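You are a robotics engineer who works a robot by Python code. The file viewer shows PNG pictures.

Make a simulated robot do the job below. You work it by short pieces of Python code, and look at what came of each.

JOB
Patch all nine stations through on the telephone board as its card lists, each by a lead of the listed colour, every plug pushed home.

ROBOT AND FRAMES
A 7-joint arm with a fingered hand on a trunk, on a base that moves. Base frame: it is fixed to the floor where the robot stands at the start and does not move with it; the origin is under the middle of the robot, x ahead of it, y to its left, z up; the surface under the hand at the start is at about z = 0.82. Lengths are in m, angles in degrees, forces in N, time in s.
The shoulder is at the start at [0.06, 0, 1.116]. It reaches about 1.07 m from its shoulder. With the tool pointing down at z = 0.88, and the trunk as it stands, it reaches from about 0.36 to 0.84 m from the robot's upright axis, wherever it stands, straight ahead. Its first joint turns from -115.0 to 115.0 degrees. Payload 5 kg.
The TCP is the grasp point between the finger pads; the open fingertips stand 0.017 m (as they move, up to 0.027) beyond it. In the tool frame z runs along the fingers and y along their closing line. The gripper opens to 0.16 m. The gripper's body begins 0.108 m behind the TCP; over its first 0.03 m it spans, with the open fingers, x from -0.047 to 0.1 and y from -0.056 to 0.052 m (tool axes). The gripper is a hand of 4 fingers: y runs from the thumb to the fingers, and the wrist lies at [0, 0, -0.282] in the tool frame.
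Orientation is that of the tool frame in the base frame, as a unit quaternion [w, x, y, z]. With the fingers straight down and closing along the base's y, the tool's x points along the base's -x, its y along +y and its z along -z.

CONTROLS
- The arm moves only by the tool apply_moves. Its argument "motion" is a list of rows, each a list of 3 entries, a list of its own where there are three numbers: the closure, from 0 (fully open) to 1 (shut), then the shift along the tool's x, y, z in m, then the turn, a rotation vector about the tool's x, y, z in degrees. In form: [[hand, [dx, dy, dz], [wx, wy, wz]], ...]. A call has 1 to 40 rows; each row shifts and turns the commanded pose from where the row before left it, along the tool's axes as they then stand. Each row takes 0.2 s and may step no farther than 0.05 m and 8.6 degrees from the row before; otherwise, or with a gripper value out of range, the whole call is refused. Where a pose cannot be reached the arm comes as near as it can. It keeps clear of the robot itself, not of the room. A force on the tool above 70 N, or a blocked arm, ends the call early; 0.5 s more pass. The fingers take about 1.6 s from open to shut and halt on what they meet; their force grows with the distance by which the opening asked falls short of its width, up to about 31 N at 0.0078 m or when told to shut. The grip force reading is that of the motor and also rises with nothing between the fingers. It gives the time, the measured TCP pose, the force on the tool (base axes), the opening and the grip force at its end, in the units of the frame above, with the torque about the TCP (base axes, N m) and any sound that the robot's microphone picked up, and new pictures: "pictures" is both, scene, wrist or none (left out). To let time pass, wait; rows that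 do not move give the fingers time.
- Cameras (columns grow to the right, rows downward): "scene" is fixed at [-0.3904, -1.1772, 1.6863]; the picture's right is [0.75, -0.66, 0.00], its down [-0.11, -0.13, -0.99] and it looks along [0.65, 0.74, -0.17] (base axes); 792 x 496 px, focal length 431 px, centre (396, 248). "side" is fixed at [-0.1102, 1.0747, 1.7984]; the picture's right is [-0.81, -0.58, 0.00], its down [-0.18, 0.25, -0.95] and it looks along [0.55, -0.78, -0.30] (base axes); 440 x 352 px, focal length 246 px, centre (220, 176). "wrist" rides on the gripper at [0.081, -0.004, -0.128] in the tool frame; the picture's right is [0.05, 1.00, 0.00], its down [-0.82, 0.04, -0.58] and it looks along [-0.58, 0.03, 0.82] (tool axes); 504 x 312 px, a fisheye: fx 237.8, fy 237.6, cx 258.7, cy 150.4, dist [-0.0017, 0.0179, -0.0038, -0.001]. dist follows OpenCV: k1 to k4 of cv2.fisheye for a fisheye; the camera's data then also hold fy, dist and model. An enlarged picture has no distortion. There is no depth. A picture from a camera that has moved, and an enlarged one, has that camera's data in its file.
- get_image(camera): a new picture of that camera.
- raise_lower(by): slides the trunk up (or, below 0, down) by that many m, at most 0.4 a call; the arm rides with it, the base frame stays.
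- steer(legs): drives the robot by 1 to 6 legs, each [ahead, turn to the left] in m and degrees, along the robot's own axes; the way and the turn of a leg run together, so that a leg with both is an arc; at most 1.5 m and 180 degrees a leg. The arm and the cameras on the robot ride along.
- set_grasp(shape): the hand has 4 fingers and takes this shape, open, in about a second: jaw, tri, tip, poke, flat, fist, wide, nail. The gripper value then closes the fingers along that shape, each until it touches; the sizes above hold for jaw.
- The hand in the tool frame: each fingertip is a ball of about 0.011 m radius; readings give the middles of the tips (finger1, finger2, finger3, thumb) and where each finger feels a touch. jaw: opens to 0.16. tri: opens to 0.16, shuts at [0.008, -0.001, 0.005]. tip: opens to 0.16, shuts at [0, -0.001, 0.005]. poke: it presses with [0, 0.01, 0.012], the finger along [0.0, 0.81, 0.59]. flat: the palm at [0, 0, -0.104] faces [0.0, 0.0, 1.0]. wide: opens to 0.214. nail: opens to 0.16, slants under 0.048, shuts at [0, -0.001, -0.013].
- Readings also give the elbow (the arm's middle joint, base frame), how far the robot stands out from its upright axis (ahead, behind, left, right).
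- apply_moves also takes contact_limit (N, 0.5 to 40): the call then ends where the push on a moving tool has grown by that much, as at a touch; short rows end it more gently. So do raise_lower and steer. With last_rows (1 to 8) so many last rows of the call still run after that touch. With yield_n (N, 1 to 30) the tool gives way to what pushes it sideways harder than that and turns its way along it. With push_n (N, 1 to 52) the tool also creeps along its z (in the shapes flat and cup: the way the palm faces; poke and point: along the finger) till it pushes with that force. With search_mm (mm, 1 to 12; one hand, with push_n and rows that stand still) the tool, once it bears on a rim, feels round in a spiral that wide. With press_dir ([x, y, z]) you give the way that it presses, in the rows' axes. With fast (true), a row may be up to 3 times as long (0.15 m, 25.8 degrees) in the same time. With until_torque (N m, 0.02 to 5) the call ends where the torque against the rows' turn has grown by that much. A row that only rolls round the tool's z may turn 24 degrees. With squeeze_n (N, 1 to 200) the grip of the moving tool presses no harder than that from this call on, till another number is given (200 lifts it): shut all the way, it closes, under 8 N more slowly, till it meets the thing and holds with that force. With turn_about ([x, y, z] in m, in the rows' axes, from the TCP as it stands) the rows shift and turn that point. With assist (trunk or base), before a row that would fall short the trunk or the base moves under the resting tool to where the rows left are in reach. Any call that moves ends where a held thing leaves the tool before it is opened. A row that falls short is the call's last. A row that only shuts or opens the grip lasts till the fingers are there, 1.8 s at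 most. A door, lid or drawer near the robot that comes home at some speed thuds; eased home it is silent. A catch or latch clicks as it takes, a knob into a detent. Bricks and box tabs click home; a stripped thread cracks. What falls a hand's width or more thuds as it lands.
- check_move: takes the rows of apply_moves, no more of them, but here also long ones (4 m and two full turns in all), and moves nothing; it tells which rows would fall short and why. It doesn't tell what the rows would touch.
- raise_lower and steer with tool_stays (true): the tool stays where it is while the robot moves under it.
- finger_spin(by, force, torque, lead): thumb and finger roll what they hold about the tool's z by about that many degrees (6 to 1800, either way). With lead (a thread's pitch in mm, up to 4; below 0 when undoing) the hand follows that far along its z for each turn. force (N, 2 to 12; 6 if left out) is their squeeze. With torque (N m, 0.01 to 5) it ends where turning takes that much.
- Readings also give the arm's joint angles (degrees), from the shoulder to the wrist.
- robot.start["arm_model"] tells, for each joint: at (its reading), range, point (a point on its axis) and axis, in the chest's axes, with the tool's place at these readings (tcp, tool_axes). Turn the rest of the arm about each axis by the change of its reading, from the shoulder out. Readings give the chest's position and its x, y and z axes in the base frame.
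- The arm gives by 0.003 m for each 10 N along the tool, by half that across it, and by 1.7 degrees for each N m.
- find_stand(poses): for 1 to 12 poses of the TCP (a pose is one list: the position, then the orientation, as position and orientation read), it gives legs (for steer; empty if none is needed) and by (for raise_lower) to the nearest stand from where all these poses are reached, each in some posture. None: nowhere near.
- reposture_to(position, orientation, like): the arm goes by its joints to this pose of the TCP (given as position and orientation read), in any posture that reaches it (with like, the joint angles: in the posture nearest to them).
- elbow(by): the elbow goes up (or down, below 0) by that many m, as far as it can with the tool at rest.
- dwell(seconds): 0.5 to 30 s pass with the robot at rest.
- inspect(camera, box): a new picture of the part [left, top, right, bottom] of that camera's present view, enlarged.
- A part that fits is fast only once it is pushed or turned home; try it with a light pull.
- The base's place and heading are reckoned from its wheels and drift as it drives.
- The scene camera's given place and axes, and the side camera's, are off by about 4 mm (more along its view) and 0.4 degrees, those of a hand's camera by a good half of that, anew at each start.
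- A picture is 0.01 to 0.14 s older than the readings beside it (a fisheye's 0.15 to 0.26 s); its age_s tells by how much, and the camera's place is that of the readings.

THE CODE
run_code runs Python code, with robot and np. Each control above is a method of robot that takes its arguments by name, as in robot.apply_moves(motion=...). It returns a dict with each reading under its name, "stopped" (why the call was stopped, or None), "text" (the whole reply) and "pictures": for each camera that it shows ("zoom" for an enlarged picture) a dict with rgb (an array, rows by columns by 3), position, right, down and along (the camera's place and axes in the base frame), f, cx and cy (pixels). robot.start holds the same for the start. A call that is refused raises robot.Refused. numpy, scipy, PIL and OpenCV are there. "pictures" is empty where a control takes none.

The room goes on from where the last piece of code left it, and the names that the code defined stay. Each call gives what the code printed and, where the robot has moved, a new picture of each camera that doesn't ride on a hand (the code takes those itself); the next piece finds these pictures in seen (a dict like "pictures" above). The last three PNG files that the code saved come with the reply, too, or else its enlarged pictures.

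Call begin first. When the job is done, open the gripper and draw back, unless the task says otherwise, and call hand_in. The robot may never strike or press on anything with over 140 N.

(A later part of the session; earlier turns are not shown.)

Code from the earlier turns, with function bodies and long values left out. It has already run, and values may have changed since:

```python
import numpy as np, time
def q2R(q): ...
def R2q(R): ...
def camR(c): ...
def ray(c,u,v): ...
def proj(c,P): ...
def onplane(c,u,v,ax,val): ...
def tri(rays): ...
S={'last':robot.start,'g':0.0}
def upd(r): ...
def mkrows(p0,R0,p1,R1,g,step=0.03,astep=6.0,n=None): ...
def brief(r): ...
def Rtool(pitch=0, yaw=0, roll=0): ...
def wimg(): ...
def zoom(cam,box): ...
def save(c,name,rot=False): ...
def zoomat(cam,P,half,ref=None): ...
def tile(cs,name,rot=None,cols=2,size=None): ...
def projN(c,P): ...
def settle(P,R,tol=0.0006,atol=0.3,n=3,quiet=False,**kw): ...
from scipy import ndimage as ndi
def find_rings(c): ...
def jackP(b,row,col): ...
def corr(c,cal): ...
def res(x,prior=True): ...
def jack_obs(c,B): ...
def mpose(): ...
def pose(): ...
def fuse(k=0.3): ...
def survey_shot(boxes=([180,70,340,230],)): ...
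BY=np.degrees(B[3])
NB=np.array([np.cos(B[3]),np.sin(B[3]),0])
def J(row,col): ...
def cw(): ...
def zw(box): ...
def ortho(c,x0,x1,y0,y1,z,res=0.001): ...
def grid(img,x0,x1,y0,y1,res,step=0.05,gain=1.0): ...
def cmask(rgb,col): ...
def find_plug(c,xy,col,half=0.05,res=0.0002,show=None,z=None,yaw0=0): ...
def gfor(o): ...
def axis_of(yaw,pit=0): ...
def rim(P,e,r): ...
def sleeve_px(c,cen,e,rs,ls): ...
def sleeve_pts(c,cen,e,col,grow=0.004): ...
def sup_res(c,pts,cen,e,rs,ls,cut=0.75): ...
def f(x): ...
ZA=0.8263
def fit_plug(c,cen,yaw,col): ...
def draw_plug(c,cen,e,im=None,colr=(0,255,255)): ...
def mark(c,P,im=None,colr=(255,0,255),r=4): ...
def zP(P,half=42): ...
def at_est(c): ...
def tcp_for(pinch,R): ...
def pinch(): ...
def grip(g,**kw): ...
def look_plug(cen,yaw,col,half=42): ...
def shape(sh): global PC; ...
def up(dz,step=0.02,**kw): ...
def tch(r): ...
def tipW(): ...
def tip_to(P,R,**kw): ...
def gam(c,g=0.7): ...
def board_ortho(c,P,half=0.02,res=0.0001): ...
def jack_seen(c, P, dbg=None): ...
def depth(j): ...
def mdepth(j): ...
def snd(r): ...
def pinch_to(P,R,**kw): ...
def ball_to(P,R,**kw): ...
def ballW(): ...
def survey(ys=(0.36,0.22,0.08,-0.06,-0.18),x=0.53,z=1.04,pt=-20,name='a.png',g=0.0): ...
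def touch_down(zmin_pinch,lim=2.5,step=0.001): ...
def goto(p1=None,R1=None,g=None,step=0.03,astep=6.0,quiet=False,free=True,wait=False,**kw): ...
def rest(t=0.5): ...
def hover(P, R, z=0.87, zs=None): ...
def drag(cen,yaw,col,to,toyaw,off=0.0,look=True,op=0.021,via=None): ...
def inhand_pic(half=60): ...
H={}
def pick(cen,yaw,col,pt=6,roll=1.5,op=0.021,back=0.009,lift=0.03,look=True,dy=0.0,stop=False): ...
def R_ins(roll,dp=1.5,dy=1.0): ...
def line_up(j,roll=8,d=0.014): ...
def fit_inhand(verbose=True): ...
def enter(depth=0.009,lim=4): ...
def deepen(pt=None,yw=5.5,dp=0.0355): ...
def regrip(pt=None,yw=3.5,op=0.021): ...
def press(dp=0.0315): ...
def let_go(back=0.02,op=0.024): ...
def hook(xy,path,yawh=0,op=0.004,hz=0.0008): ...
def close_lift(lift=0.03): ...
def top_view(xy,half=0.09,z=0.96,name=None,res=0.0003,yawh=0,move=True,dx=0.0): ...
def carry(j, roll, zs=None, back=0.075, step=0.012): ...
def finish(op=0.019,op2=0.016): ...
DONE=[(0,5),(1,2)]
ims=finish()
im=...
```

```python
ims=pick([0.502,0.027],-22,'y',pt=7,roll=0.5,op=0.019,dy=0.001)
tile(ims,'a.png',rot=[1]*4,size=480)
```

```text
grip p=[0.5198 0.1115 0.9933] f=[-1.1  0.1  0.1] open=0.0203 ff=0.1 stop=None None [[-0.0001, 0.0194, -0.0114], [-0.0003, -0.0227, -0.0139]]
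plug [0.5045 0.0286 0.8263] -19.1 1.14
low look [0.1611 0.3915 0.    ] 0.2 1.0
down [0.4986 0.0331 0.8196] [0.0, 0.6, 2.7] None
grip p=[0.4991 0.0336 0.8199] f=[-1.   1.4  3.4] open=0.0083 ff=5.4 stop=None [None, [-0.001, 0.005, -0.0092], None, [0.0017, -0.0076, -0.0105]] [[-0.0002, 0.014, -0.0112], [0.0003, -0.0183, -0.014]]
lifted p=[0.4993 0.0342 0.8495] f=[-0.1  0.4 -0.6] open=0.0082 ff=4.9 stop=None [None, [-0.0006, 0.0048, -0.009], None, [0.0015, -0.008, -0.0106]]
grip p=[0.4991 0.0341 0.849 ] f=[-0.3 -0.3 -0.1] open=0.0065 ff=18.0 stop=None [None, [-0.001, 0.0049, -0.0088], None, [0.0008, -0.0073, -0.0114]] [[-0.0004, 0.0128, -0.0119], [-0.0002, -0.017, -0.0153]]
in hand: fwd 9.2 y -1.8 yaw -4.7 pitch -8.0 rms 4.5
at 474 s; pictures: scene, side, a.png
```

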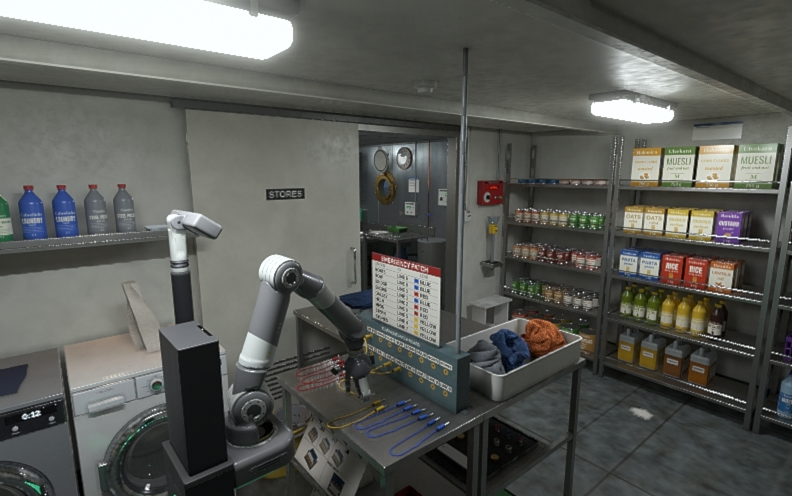

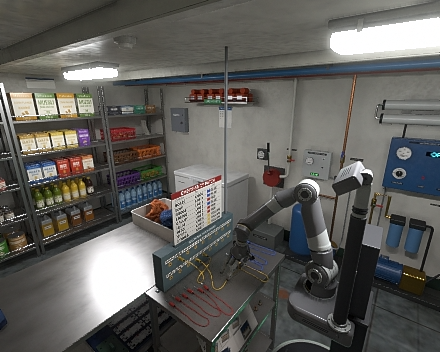

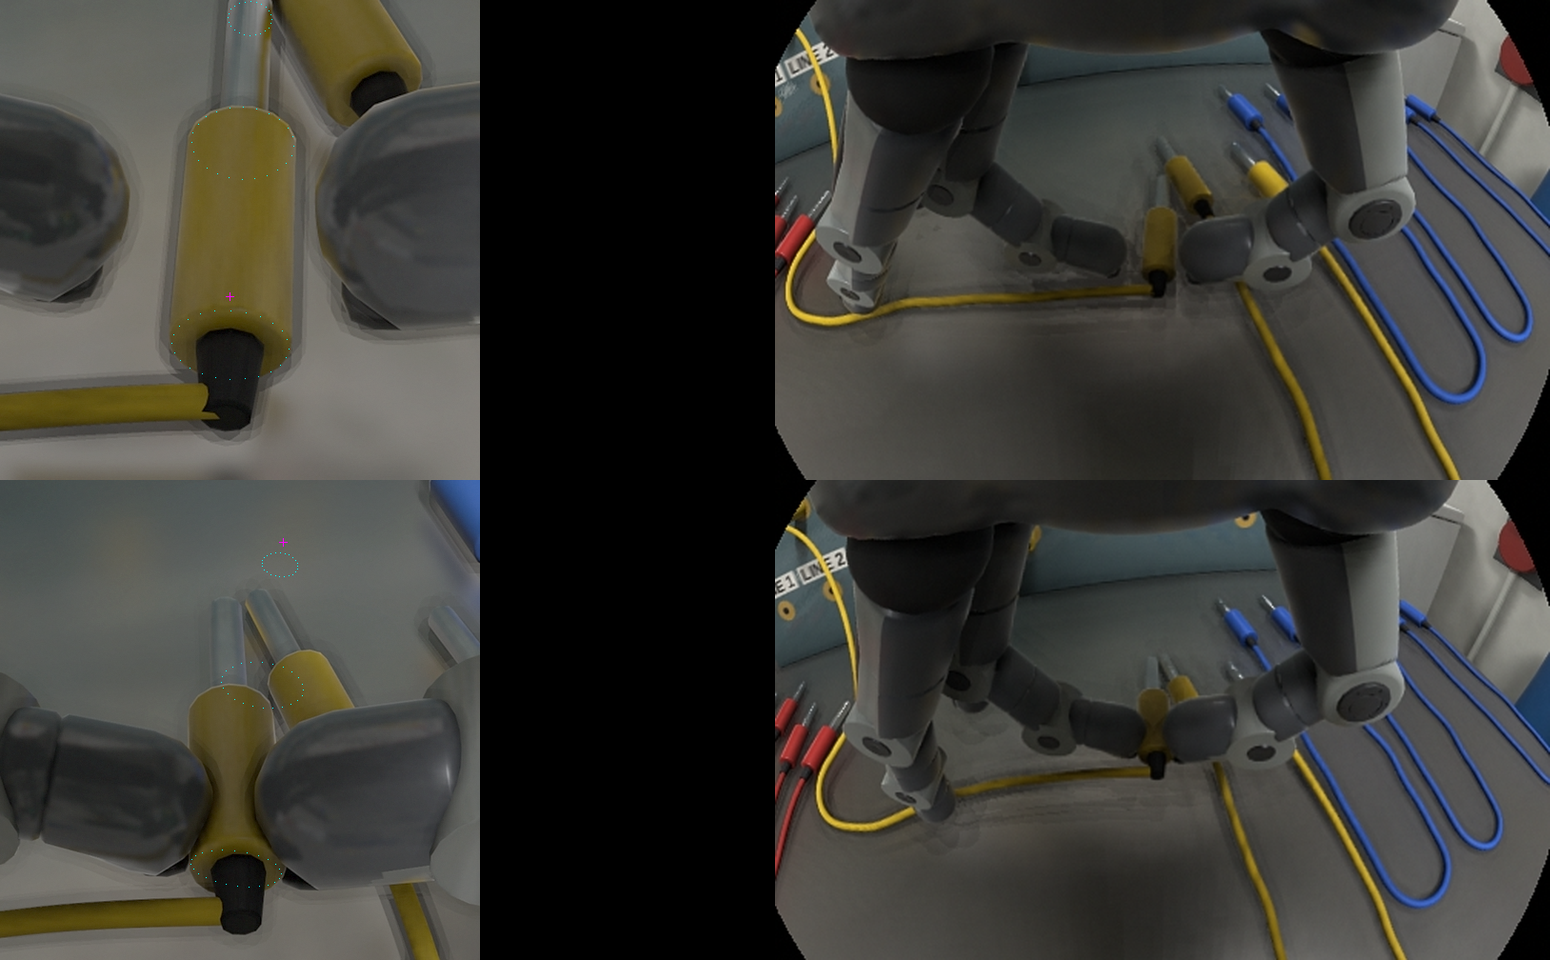

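```python
H['prior']=[0.008,-0.001,5,5.5]; H['pit']=5.5; H['yaw']=5
def R_ins(roll,dp=1.5,dy=1.0): return Rtool(H['pit']+dp,BY+max(-H['yaw']+dy,-1.0),roll)
carry((1,6),6); rest()
im0=fit_inhand()
ims=line_up((1,6),roll=6)
tile([im0]+ims,'a.png',rot=[1]*4,size=480,cols=2)
```

```text
in hand: fwd 8.2 y -1.2 yaw 1.8 pitch 4.6 rms 2.9
in hand: fwd 8.0 y -0.7 yaw 4.5 pitch 6.7 rms 0.8
jack seen [0.0073 0.1988 1.1721] 11.12 90 p=[0.6527 0.0151 0.957 ] f=[ 0.4 -0.1 -0.9] open=0.0063 ff=17.5 stop=None [16.3, 23.7, 19.6, 90.8, -22.0, 70.9, -103.8]
at 488 s; pictures: scene, side, a.png
```

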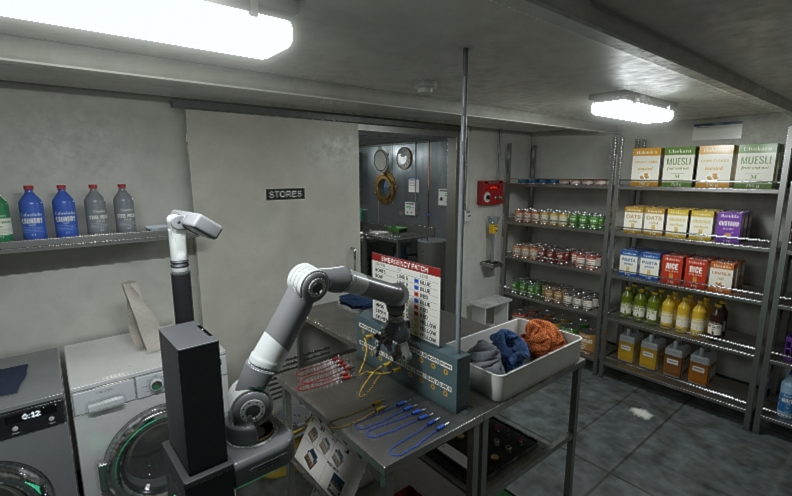

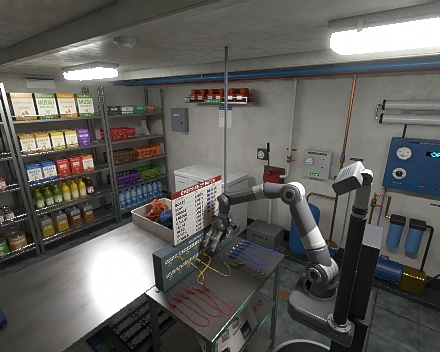

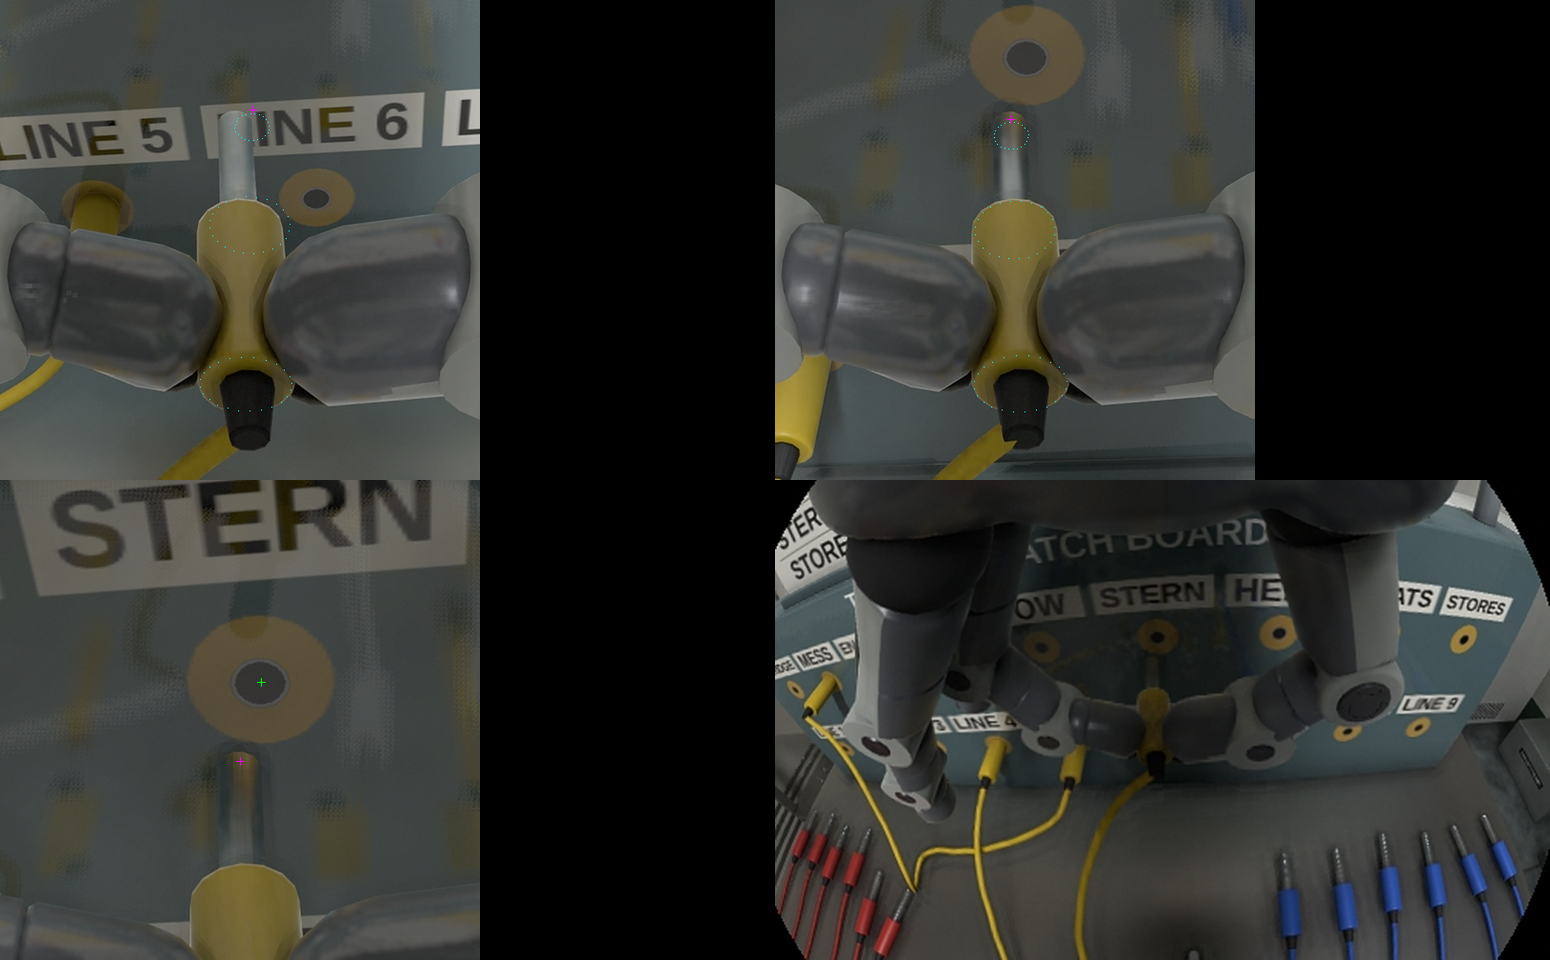

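```python
st,im=enter(depth=0.008)
ims=[im]
if not st: ims+=finish()
tile(ims,'a.png',rot=[1]*5,size=380,cols=5)
if (1,6) in DONE: sv=survey(name='b.png')
```

```text
enter: stop False f [0.2, 0.7, -0.9] m [0.06, -0.01, 0.0] depth 9.4
deepen: stop False f [-4.6, -2.3, -0.8] m [0.01, -0.01, -0.12] dp 35.2 [None, [-0.0001, 0.0057, -0.0082], None, [-0.0042, -0.0078, -0.0057]]
grip p=[0.6874 0.0134 0.9572] f=[ 0.3 -0.6  0.1] open=0.0201 ff=0.0 stop=None None [[0.0, 0.0201, -0.0105], [0.0, -0.0226, -0.0131]]
  jack again [ 0.0037  0.1004 -0.6827]
grip p=[0.672  0.0163 0.9522] f=[-0.9 -0.5  0. ] open=0.0033 ff=9.7 stop=None [None, [-0.0024, 0.002, -0.0111], None, [-0.0066, -0.0095, -0.0121]] [[0.0006, 0.0102, -0.0124], [0.0006, -0.0169, -0.0139]]
   SOUND ['heard: snap']
press: stop False f [-16.6, -0.9, 0.3] m [-0.02, -0.19, -0.2] ball dp 38.1 0.0011 [None, [-0.0021, 0.0021, -0.0113], None, [-0.0062, -0.0088, -0.0121]] [(506.0, ['heard: snap'])]
grip p=[0.686  0.0132 0.9542] f=[-0.6  0.  -0.1] open=0.0174 ff=0.0 stop=None None [[-0.0007, 0.0201, -0.0128], [-0.0005, -0.022, -0.014]]
clear p=[0.6574 0.0154 0.9881] f=[ 0.4 -0.4  0.3] open=0.0174 ff=0.0 stop=None
at 522 s; pictures: scene, side, a.png, b.png
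```

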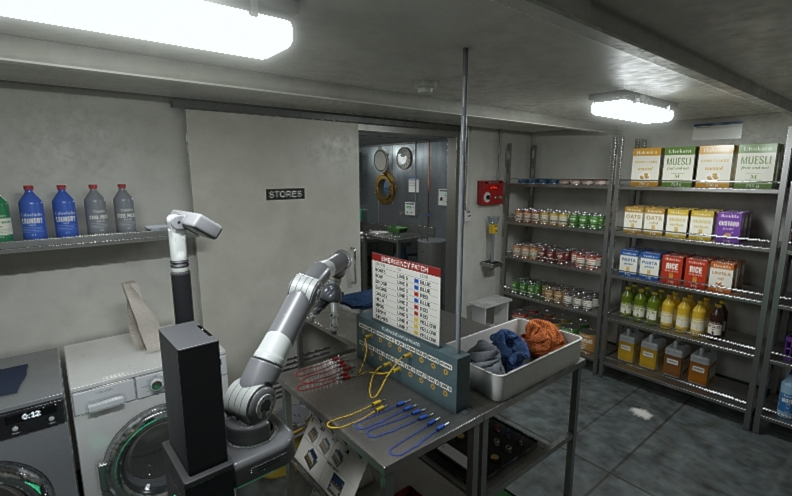

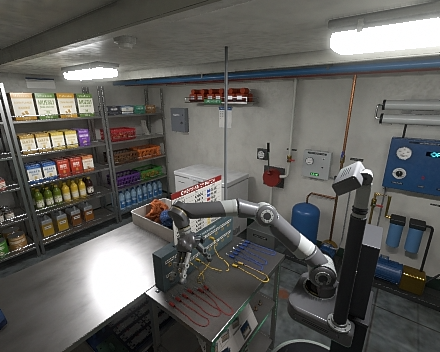

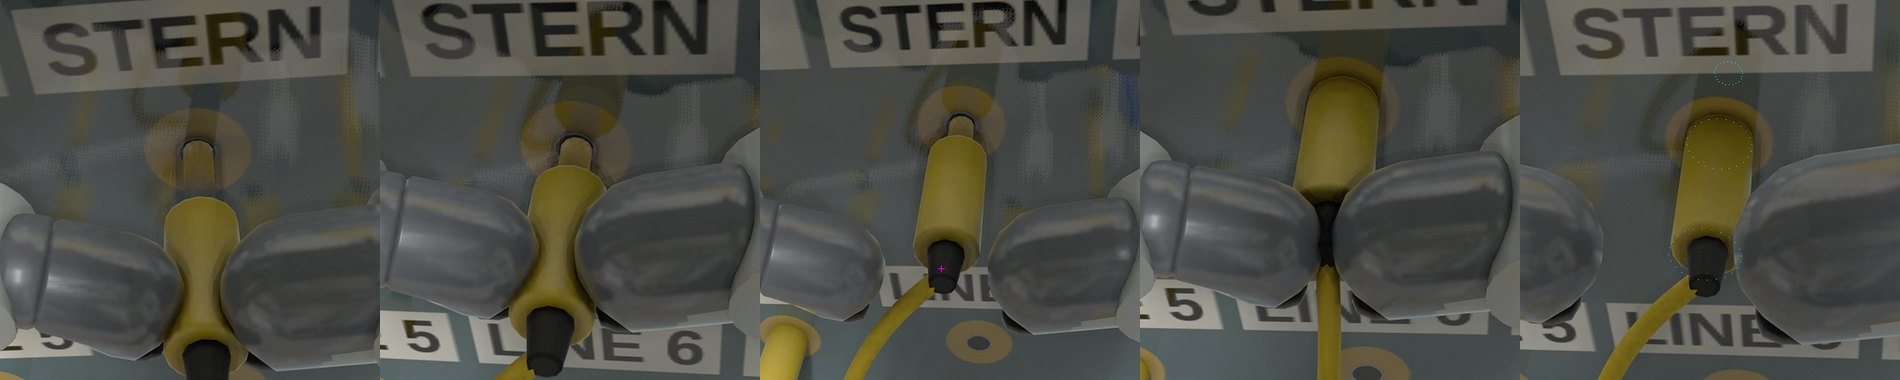

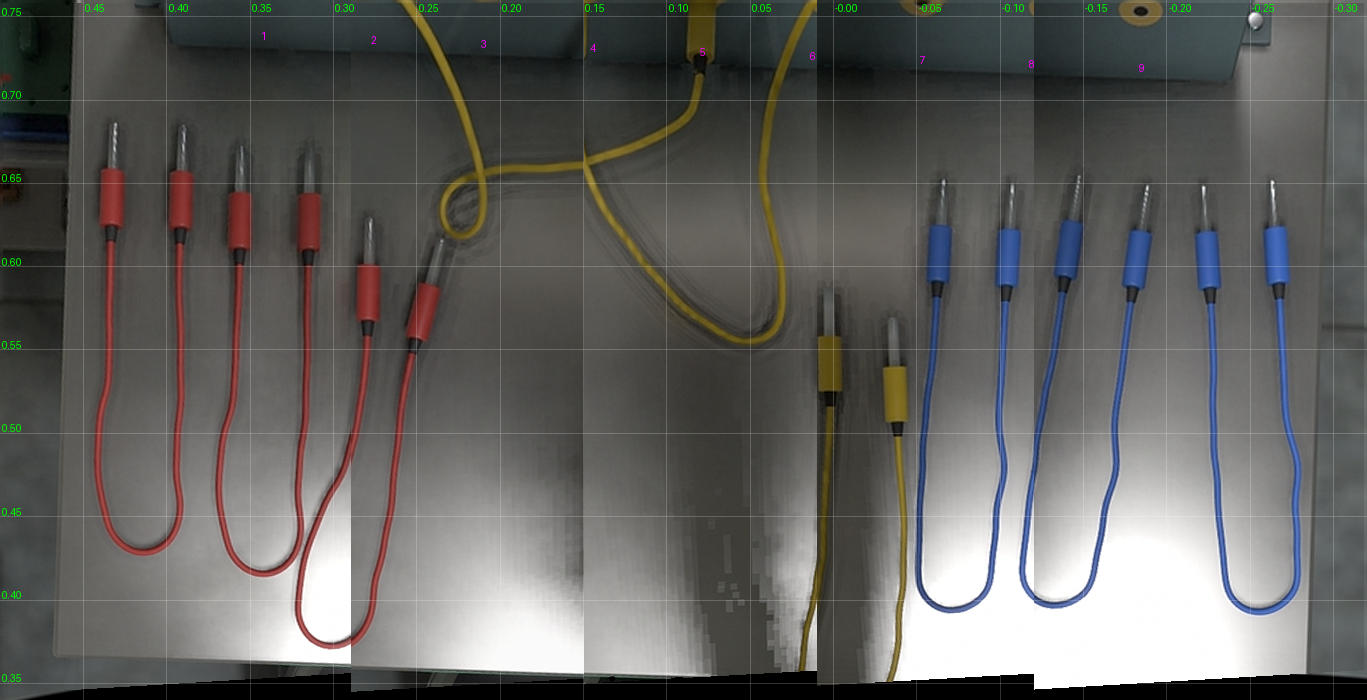

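```python
def drag(cen,yaw,col,to,toyaw,off=0.0,look=True,op=0.020,via=None,hz=0.002,touch=True):
    cen=np.r_[cen[:2],ZA]; ims=[]
    if S['last']['shape']!='tip':
        if pinch()[2]<0.93: up(0.93-pinch()[2])
        shape('tip')
    if abs(S['last']['opening']-op)>0.002: grip(gfor(op),squeeze_n=3)
    R=Rtool(0,yaw,0)
    hover(cen+axis_of(yaw)*off,R,0.862,zs=0.90 if np.linalg.norm(pinch()[:2]-cen[:2])<0.12 and pinch()[0]<0.56 and cen[0]<0.56 else None)
    if look:
        cen2,yaw2,im,c=look_plug(cen,yaw,col)
        if np.linalg.norm(cen2-cen)<0.015 and abs(yaw2-yaw)<20: cen,yaw=cen2,yaw2
        R=Rtool(0,yaw,0)
    gp=cen+axis_of(yaw)*off
    pinch_to(np.r_[gp[:2],0.843],R,quiet=True,step=0.01,wait=True)
    if touch:
        r=touch_down(0.828); print('down',mpose()[0],tch(r)); up(hz,free=False)
    else:
        pinch_to(np.r_[gp[:2],0.8338+hz],R,quiet=True,step=0.002,contact_limit=3,wait=True)
    ims.append(cw())
    r=grip(1.0,squeeze_n=3)
    z=pinch()[2]
    for t_,y_ in (via or [])+[(to,toyaw)]:
        r=pinch_to(np.r_[np.array(t_[:2])+axis_of(y_)[:2]*off,z],Rtool(0,y_,0),step=0.005,astep=4,free=False,contact_limit=8,quiet=True)
    print('dragged',brief(r))
    rest(); ims.append(cw())
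    grip(gfor(op)); up(0.03,wait=True); ims.append(cw())
    return ims
i1=drag([0.541,0.002],0,'y',[0.50,0.075],5,via=[([0.51,0.02],0)])
i2=drag([0.523,-0.037],2,'y',[0.51,-0.005],0,hz=0.0045,touch=False,op=0.017,off=0.004)
tile(i1+i2,'a.png',rot=[1]*6,size=380,cols=3)
grip(gfor(0.09)); im,c=top_view([0.50,0.02],name='b.png',half=0.12,z=1.0,res=0.0004)
```

```text
grip p=[0.5301 0.3613 1.0399] f=[ 0.4 -0.3  0. ] open=0.0216 ff=0.1 stop=None None [[-0.0002, 0.0205, 0.0059], [-0.0001, -0.0244, 0.004]]
plug [0.5378 0.0032 0.8263] 0.9 0.82
down [0.5415 0.0032 0.8399] [None, [0.0045, 0.0185, 0.0195], None, None]
grip p=[0.5411 0.0019 0.8404] f=[-0.4  0.2  1.1] open=0.0051 ff=3.6 stop=None [None, [0.0007, 0.0053, 0.0116], None, [0.0006, -0.0076, 0.0099]] [[0.0002, 0.0132, 0.0067], [-0.0001, -0.0163, 0.0035]]
dragged p=[0.5048 0.0731 0.8425] f=[ 0.  -1.7  3.8] open=0.0039 ff=3.2 stop=None
grip p=[0.5021 0.0748 0.8407] f=[-0.1  0.   0. ] open=0.0204 ff=0.0 stop=None None [[0.0006, 0.0207, 0.0063], [0.0004, -0.0235, 0.0042]]
grip p=[0.5021 0.0748 0.8705] f=[-0.5  0.4  0.9] open=0.0179 ff=0.0 stop=None None [[0.0007, 0.0191, 0.0056], [0.0004, -0.0219, 0.004]]
plug [ 0.5227 -0.0375  0.8263] 2.5 0.55
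grip p=[ 0.5272 -0.0362  0.8454] f=[0.3 0.1 1.7] open=0.0019 ff=3.1 stop=None [None, [0.0002, 0.003, 0.011], None, [0.0002, -0.004, 0.0106]] [[0.0, 0.0093, 0.0061], [0.0005, -0.0131, 0.0042]]
dragged p=[ 0.5187 -0.0119  0.8464] f=[-0.5 -0.4  2.2] open=0.0000 ff=3.2 stop=stopped in row 7: the held thing left the tool; the commanded pose is now the measured one
grip p=[ 0.5192 -0.0106  0.8457] f=[0.  0.5 0.6] open=0.0181 ff=0.1 stop=None None [[-0.0005, 0.0187, 0.0075], [-0.0001, -0.023, 0.0043]]
grip p=[ 0.5183 -0.0101  0.8768] f=[0.6 0.7 1.1] open=0.0904 ff=0.0 stop=None None [[0.0002, 0.0552, 0.0068], [0.0001, -0.0571, 0.0048]]
at 562 s; pictures: scene, side, a.png, b.png
```

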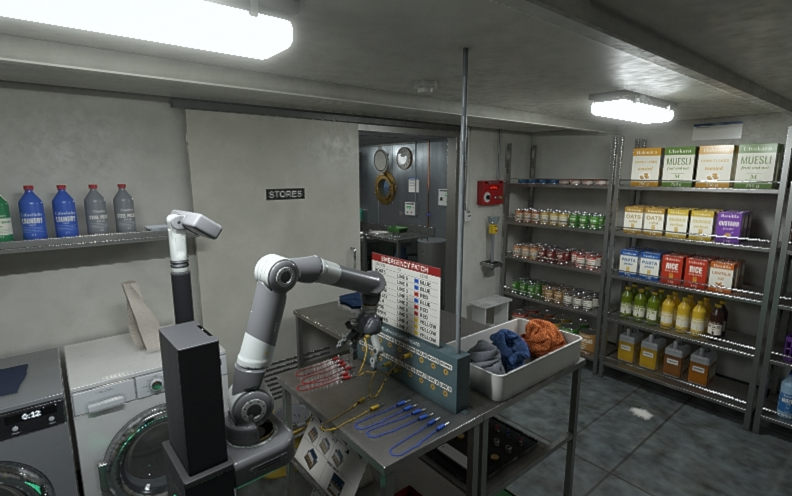

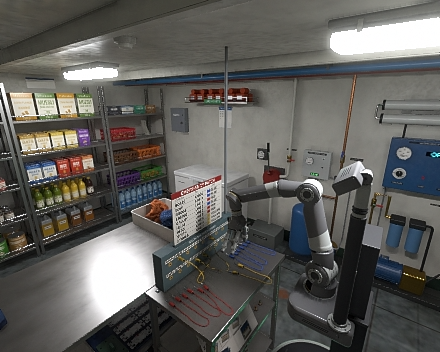

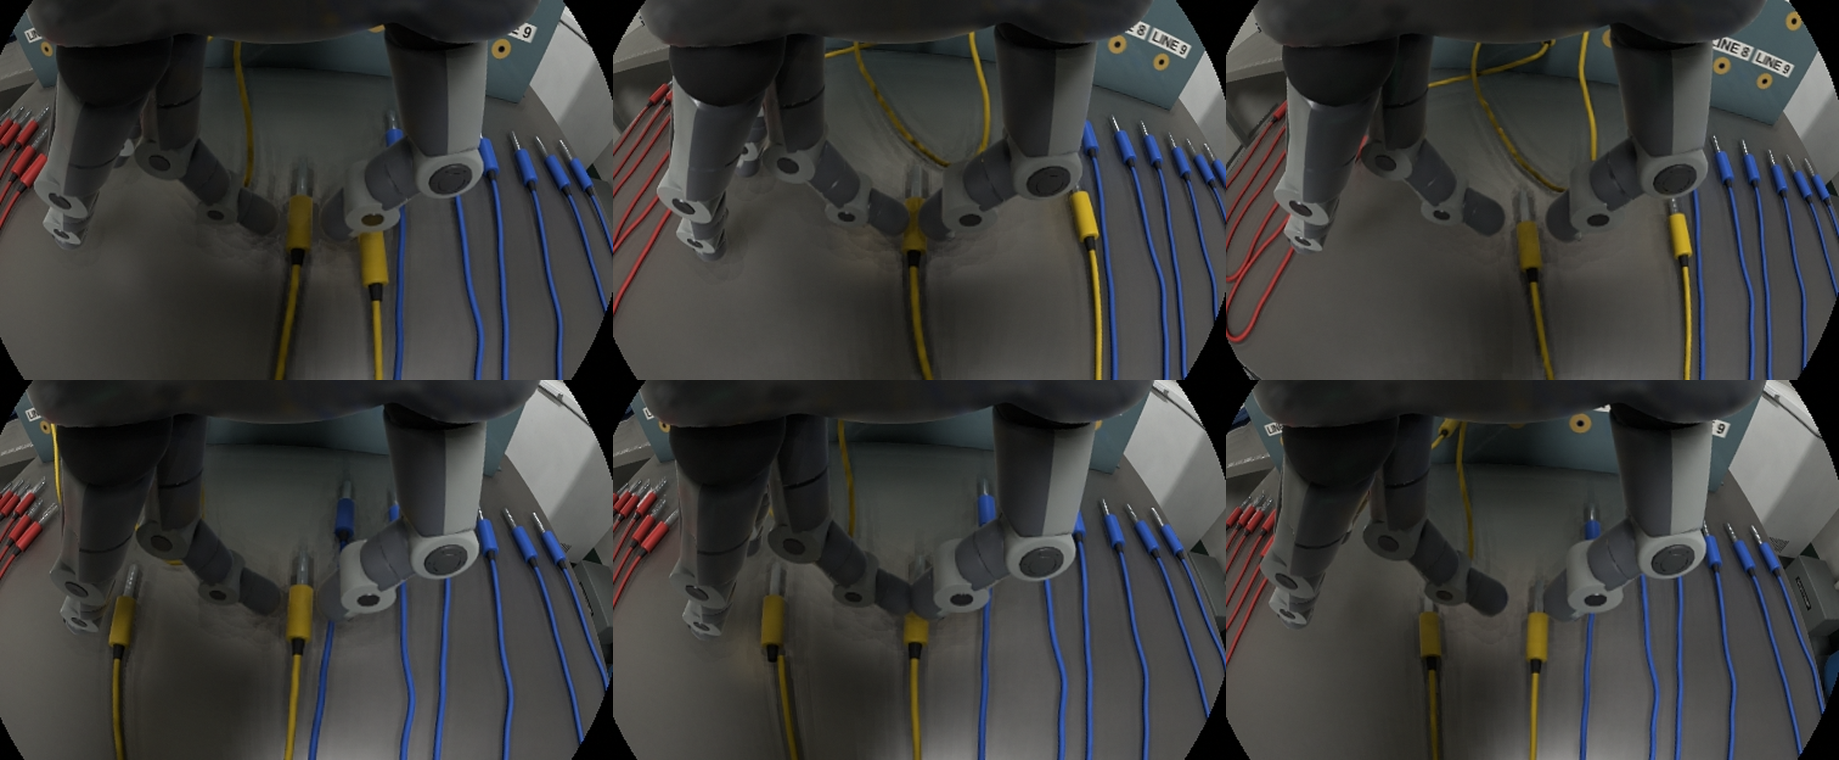

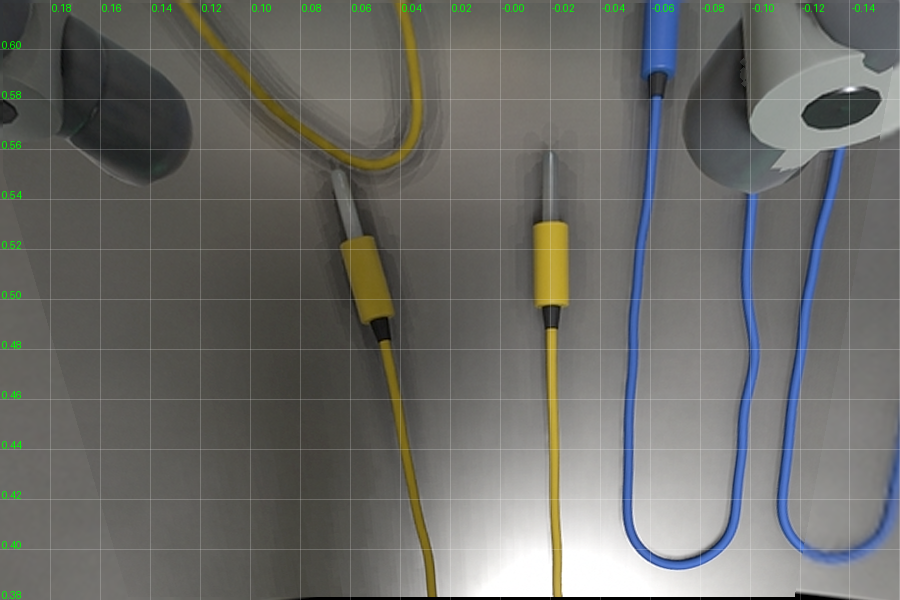

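```python
ims=pick([0.514,-0.020],0,'y',pt=8,roll=0.5,op=0.019)
tile(ims,'a.png',rot=[1]*4,size=400,cols=2)
if H['ok']:
    H['pit']=H['prior'][3]; H['yaw']=0
    carry((0,7),10)
    ims=line_up((0,7),roll=10)
    tile(ims+[zoomat('side',J(0,7)+[-0.04,0.05,0.05],35)],'b.png',rot=[1,1,1,0],size=480,cols=2)
```

```text
grip p=[0.4988 0.0213 1.0058] f=[-0.1 -0.5 -0.1] open=0.0213 ff=0.0 stop=None None [[0.0, 0.0212, -0.0119], [0.0002, -0.0229, -0.0138]]
plug [ 0.5129 -0.02    0.8263] 0.5 1.18
low look [0.3149 1.1316 0.    ] -0.0 0.8
down [ 0.5045 -0.018   0.8192] [-0.5, -0.4, 1.6] [None, None, None, [0.008, -0.0138, -0.0018]]
grip p=[ 0.5058 -0.0169  0.8216] f=[-0.4  1.2  3.2] open=0.0082 ff=5.1 stop=None [[0.0318, 0.1205, -0.0023], [0.0007, 0.0059, -0.0085], None, [-0.0004, -0.0067, -0.0106]] [[-0.0001, 0.0137, -0.0124], [0.0007, -0.0174, -0.0136]]
lifted p=[ 0.5044 -0.0169  0.8483] f=[ 0.1  0.6 -0.7] open=0.0084 ff=5.1 stop=None [None, [-0.0006, 0.0062, -0.0086], None, [-0.0002, -0.0071, -0.0103]]
grip p=[ 0.5044 -0.0168  0.8481] f=[ 0.3 -0.5  0.6] open=0.0074 ff=18.1 stop=None [None, [-0.0001, 0.0049, -0.0104], None, [-0.0003, -0.0068, -0.0106]] [[-0.0006, 0.0123, -0.0126], [0.0, -0.0163, -0.0147]]
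in hand: fwd 10.2 y -0.6 yaw -0.7 pitch 6.9 rms 0.5
in hand: fwd 10.7 y -0.5 yaw -1.0 pitch 7.8 rms 0.8
jack seen [-0.0205 -0.5599  0.6581] 11.18 86 p=[ 0.6506 -0.0487  0.8733] f=[ 0.1 -0.7 -0.1] open=0.0062 ff=18.2 stop=None [20.7, 27.7, 13.7, 98.0, -8.4, 55.9, -115.8]
at 588 s; pictures: scene, side, a.png, b.png
```

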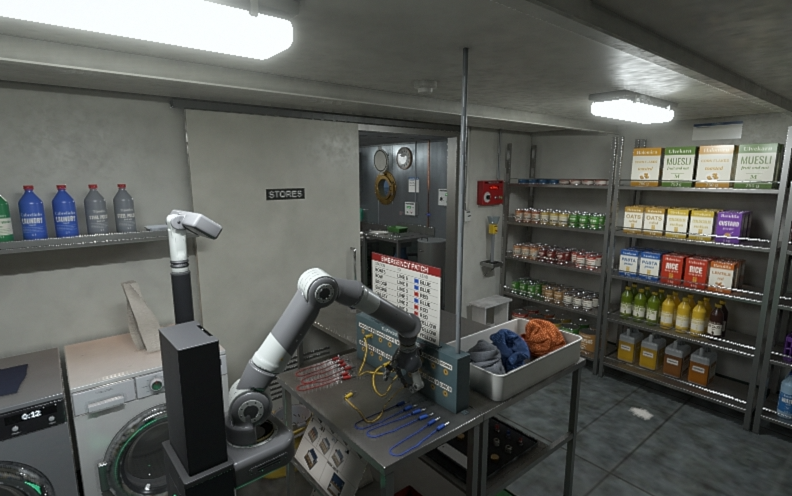

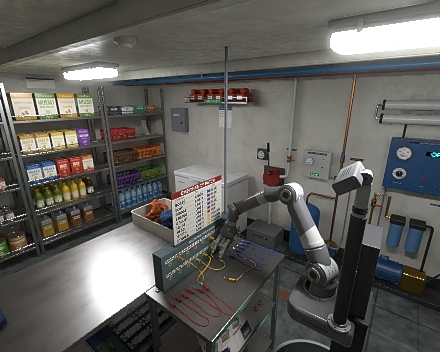

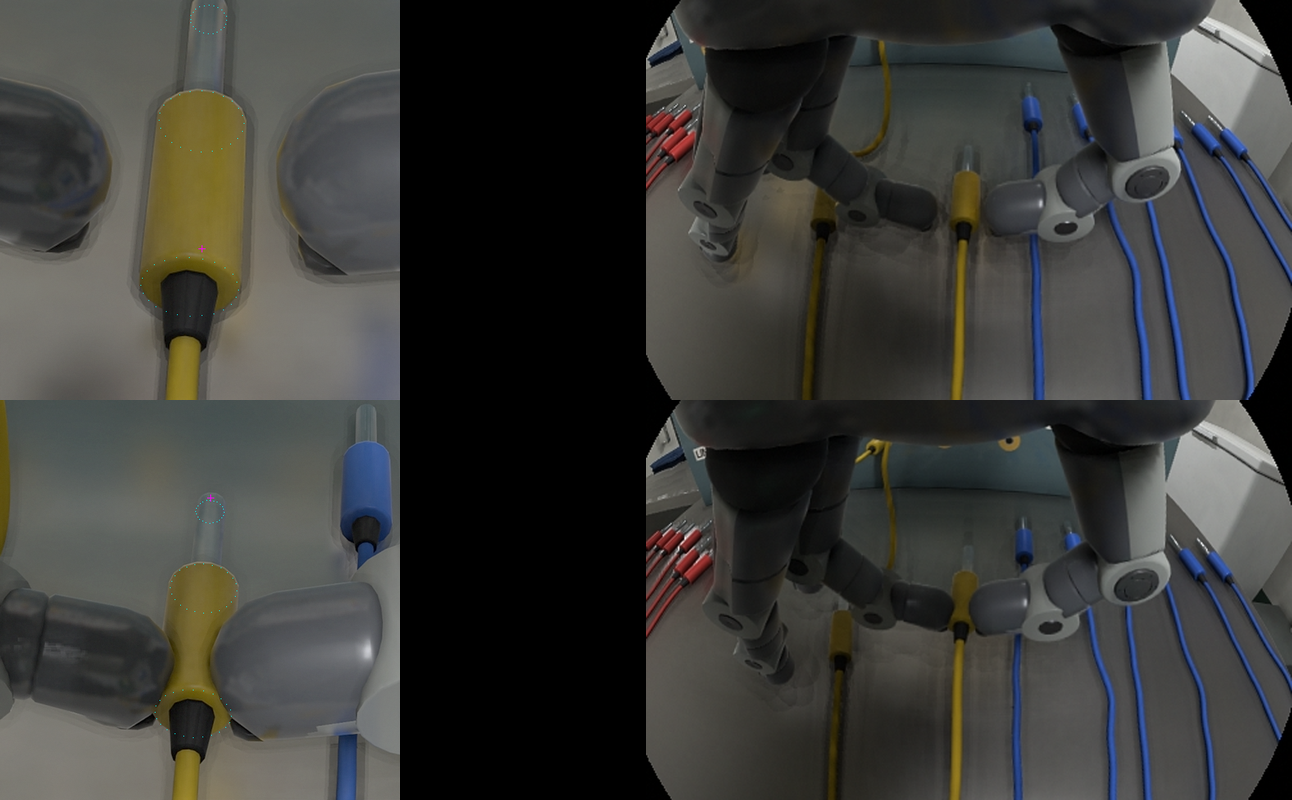

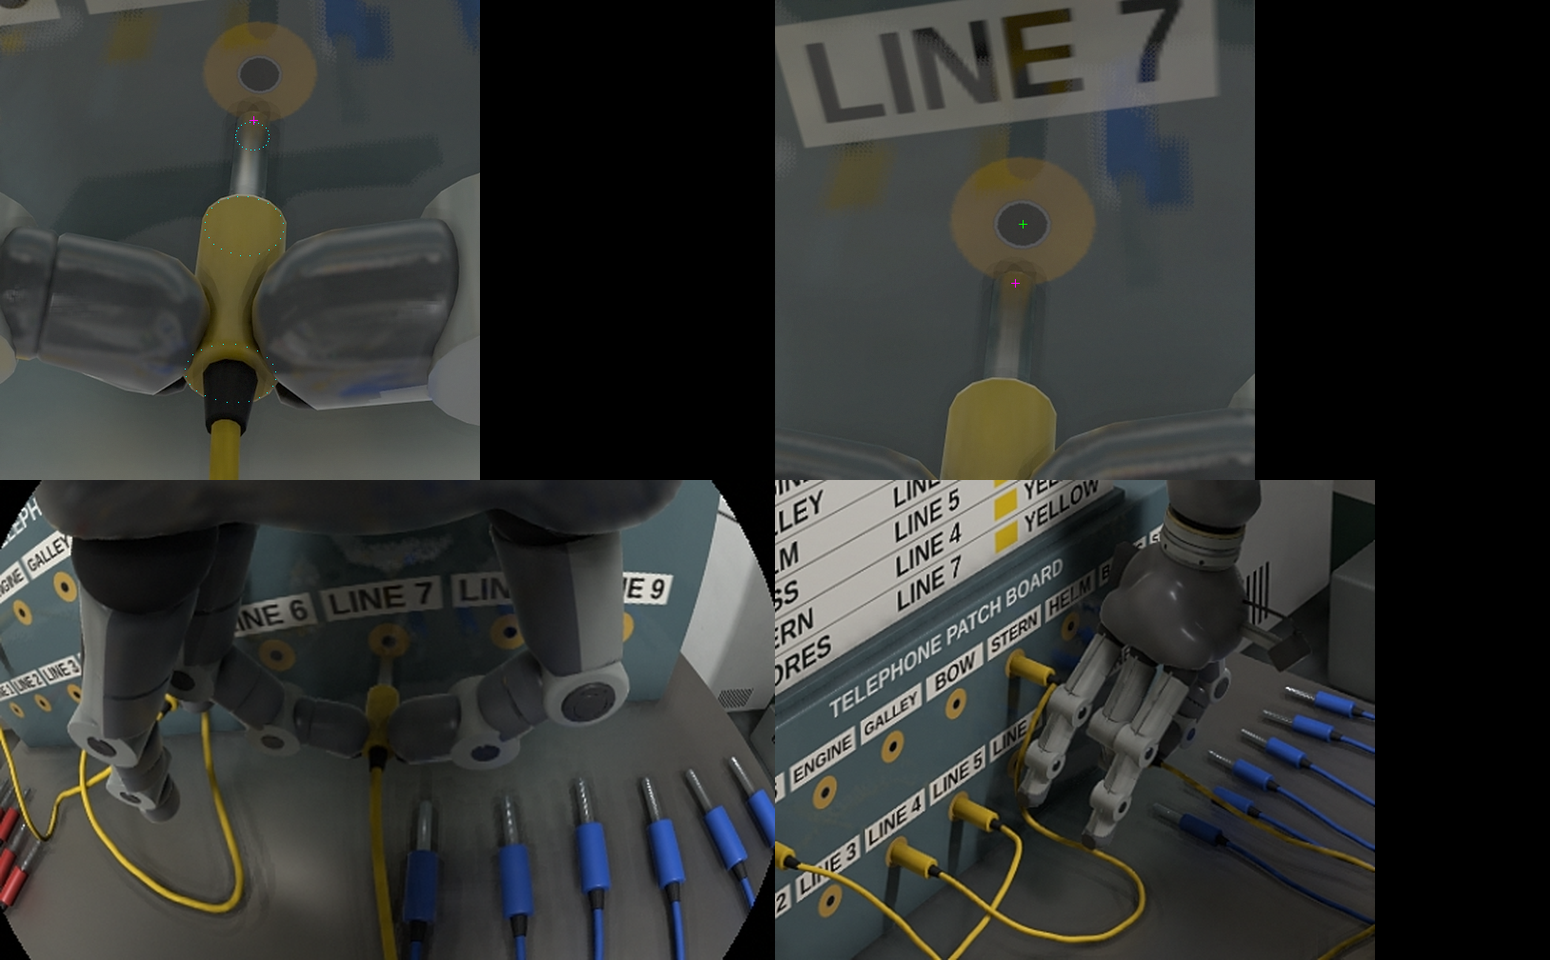

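```python
st,im=enter(depth=0.009)
ims=[im]; sdp=[zoomat('side',J(0,7)+[-0.03,0.06,0.05],25)]
if not st: ims+=finish()
tile(ims,'a.png',rot=[1]*5,size=380,cols=5)
sdp.append(zoomat('side',J(0,7)+[-0.03,0.06,0.05],25)); tile(sdp,'c.png')
if (0,7) in DONE:
    grip(gfor(0.09)); im,c=top_view([0.50,0.0],name='b.png',half=0.14,z=1.02,res=0.0004)
```

```text
enter: stop True f [-2.6, -2.7, -1.7] m [0.14, -0.13, 0.07] depth -2.8
at 590 s; pictures: scene, side, a.png, c.png
```

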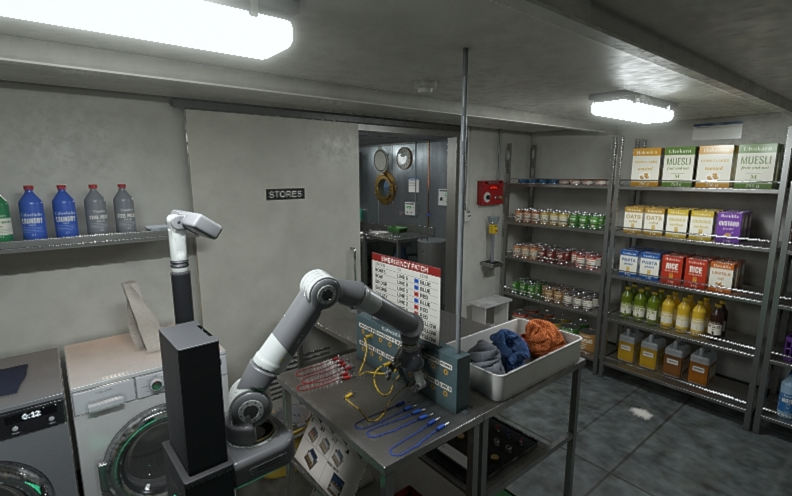

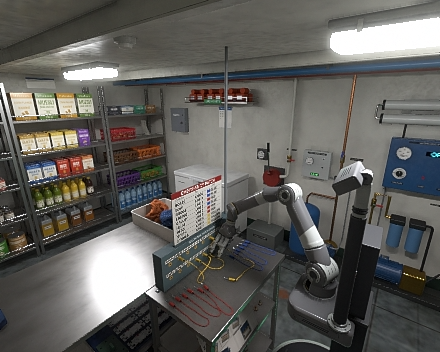

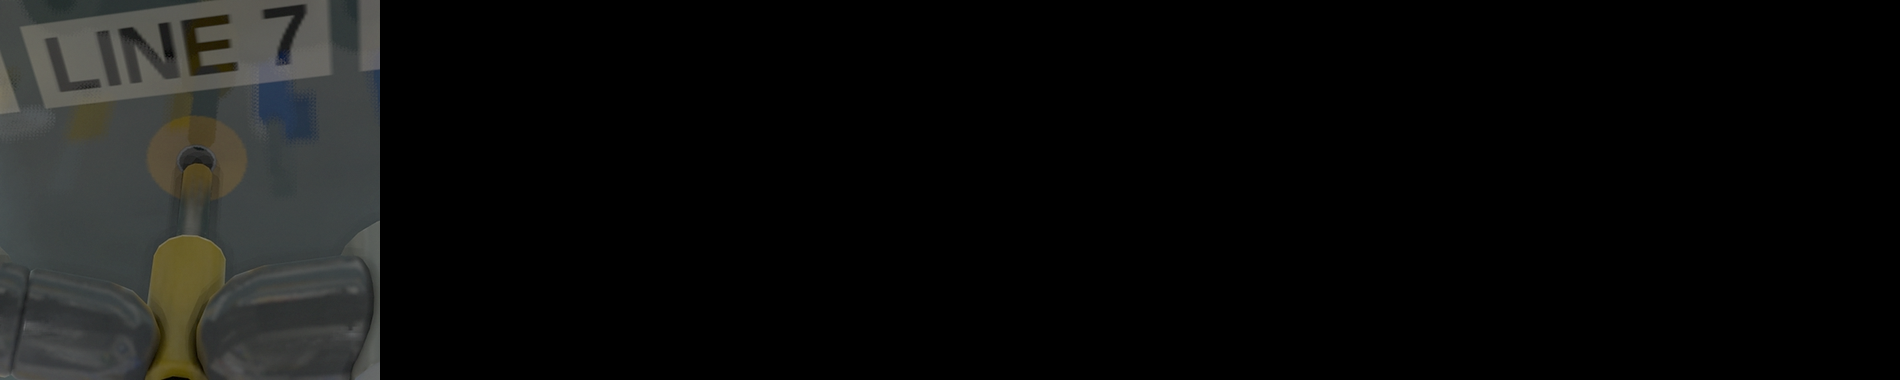

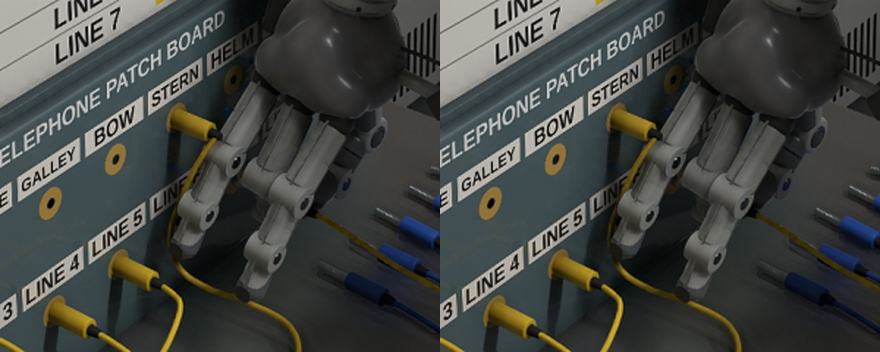

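```python
r=S['last']; print(tch(r),r['fingertips'])
p,R=mpose(); print('T6 boot end in tool',R.T@(J(1,6)-NB*0.042-p),'sleeve rear',R.T@(J(1,6)-NB*0.032-p))
r=goto(pose()[0]-NB*0.03,step=0.006,wait=True); print(r['fingertips'])
w=at_est(wimg()); z=at_est(zoom('wrist',[384,70,500,240]))
save(gam(z),'a.png'); print(z['rgb'].shape,z['f'])
sd_=zoomat('side',pinch()+[0,0.06,0.05],22); save(gam(sd_),'b.png')
```

```text
[None, [0.0006, 0.0054, -0.0098], [-0.0358, 0.0766, -0.0719], [-0.0001, -0.0068, -0.0116]] [[0.0305, 0.0958, 0.0041], [-0.0001, 0.0135, -0.0116], [-0.0296, 0.0954, 0.0038], [0.0, -0.0163, -0.0147]]
T6 boot end in tool [-0.03    0.0801 -0.075 ] sleeve rear [-0.0399  0.0799 -0.0735]
p=[ 0.6315 -0.0486  0.8725] f=[-0.9 -0.1 -0.5] open=0.0062 ff=17.8 stop=None
[[0.0305, 0.0958, 0.0041], [-0.0001, 0.0135, -0.0116], [-0.0296, 0.0954, 0.0038], [0.0, -0.0163, -0.0147]]
(504, 504, 3) 423.1
at 592 s; pictures: scene, side, a.png, b.png
```

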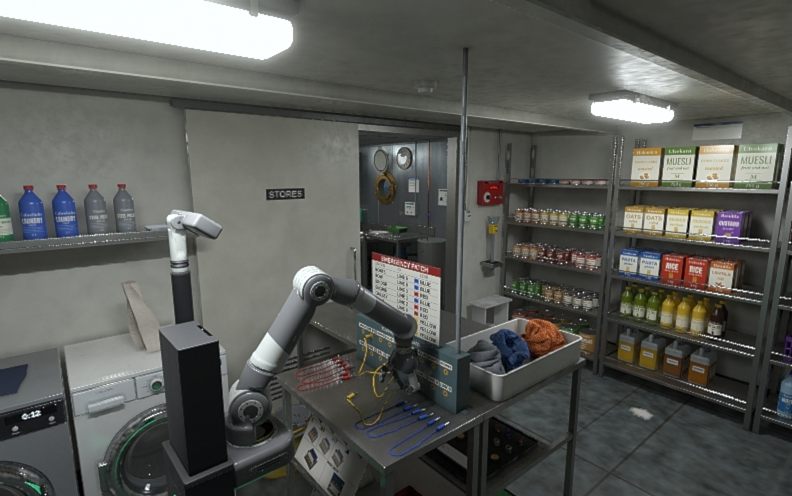

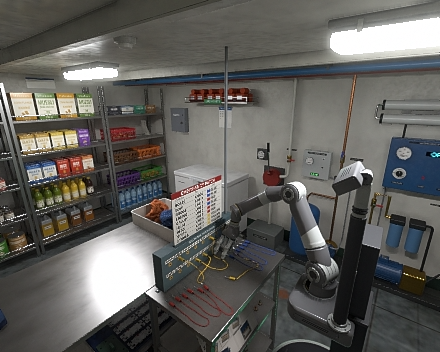

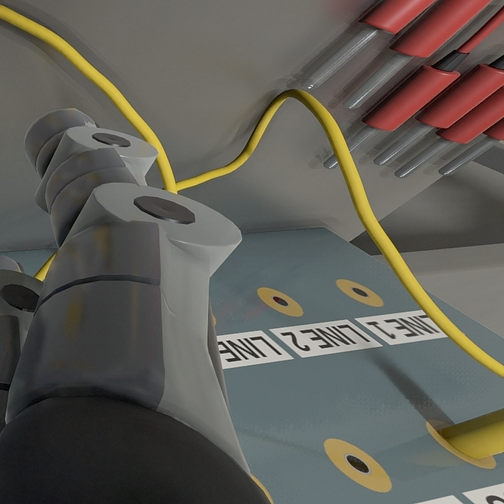

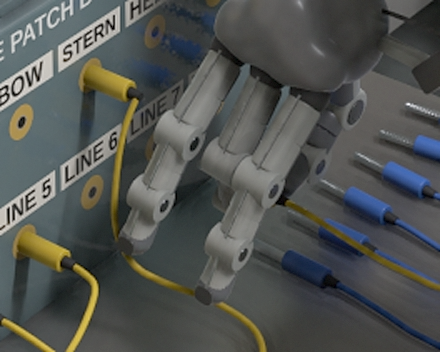

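```python
p,R=pose()
def ray_tool(c,u,v,xt):
    o,d=ray(c,u,v); o=R.T@(o-p); d=R.T@d; return o+d*(xt-o[0])/d[0]
for uv in ((165,210),(113,140)):
    print([ray_tool(z,*uv,xt) for xt in (0.041,0.043)])
print('active middle hub',ray_tool(z,20,297,0.012))
tile([gam(w)],'a.png',size=800)
```

```text
[array([ 0.041 ,  0.0766, -0.0573]), array([ 0.043 ,  0.0726, -0.0609])]
[array([ 0.041 ,  0.0917, -0.0199]), array([ 0.043 ,  0.0869, -0.0253])]
active middle hub [ 0.012   0.0615 -0.0524]
at 592 s; pictures: none, as the robot has not moved
```

```python
r=upd(robot.raise_lower(by=-0.10,tool_stays=True)); S['p'],S['R']=mpose(); rest(); fuse(0.5)
j=(0,7)
R=Rtool(16,BY+6,10)
for k in range(2): r=tip_to(J(*j)-NB*0.014,R,step=0.01,wait=True,quiet=True)
print(brief(r),r['joint angles'])
im0=fit_inhand(); c=at_est(zP(tipW()+NB*0.007,42)); Jq,rad,n=jack_seen(c,J(*j)); print((Jq-J(*j))*1000,rad,n); H['T']=Jq+[0,0,0.0]
st,im=enter(depth=0.0065); print(tch(S['last']))
tile([im0,im,zoomat('side',J(0,7)+[-0.03,0.06,0.05],25)],'a.png',rot=[1,1,0],size=480,cols=3)
```

```text
p=[ 0.6501 -0.0537  0.8663] f=[ 0.7 -0.1  0.2] open=0.0062 ff=18.0 stop=None [24.7, 18.5, 16.2, 98.2, -5.8, 59.7, -123.7]
in hand: fwd 11.2 y -0.3 yaw -1.5 pitch 9.2 rms 1.5
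[-0.0295 -0.8072  0.6673] 0.01118861142316204 88
enter: stop False f [0.3, 0.1, -1.0] m [0.02, 0.03, 0.02] depth 5.6
[None, [0.0, 0.0055, -0.0098], None, [-0.0005, -0.0066, -0.0109]]
at 601 s; pictures: scene, side, a.png
```

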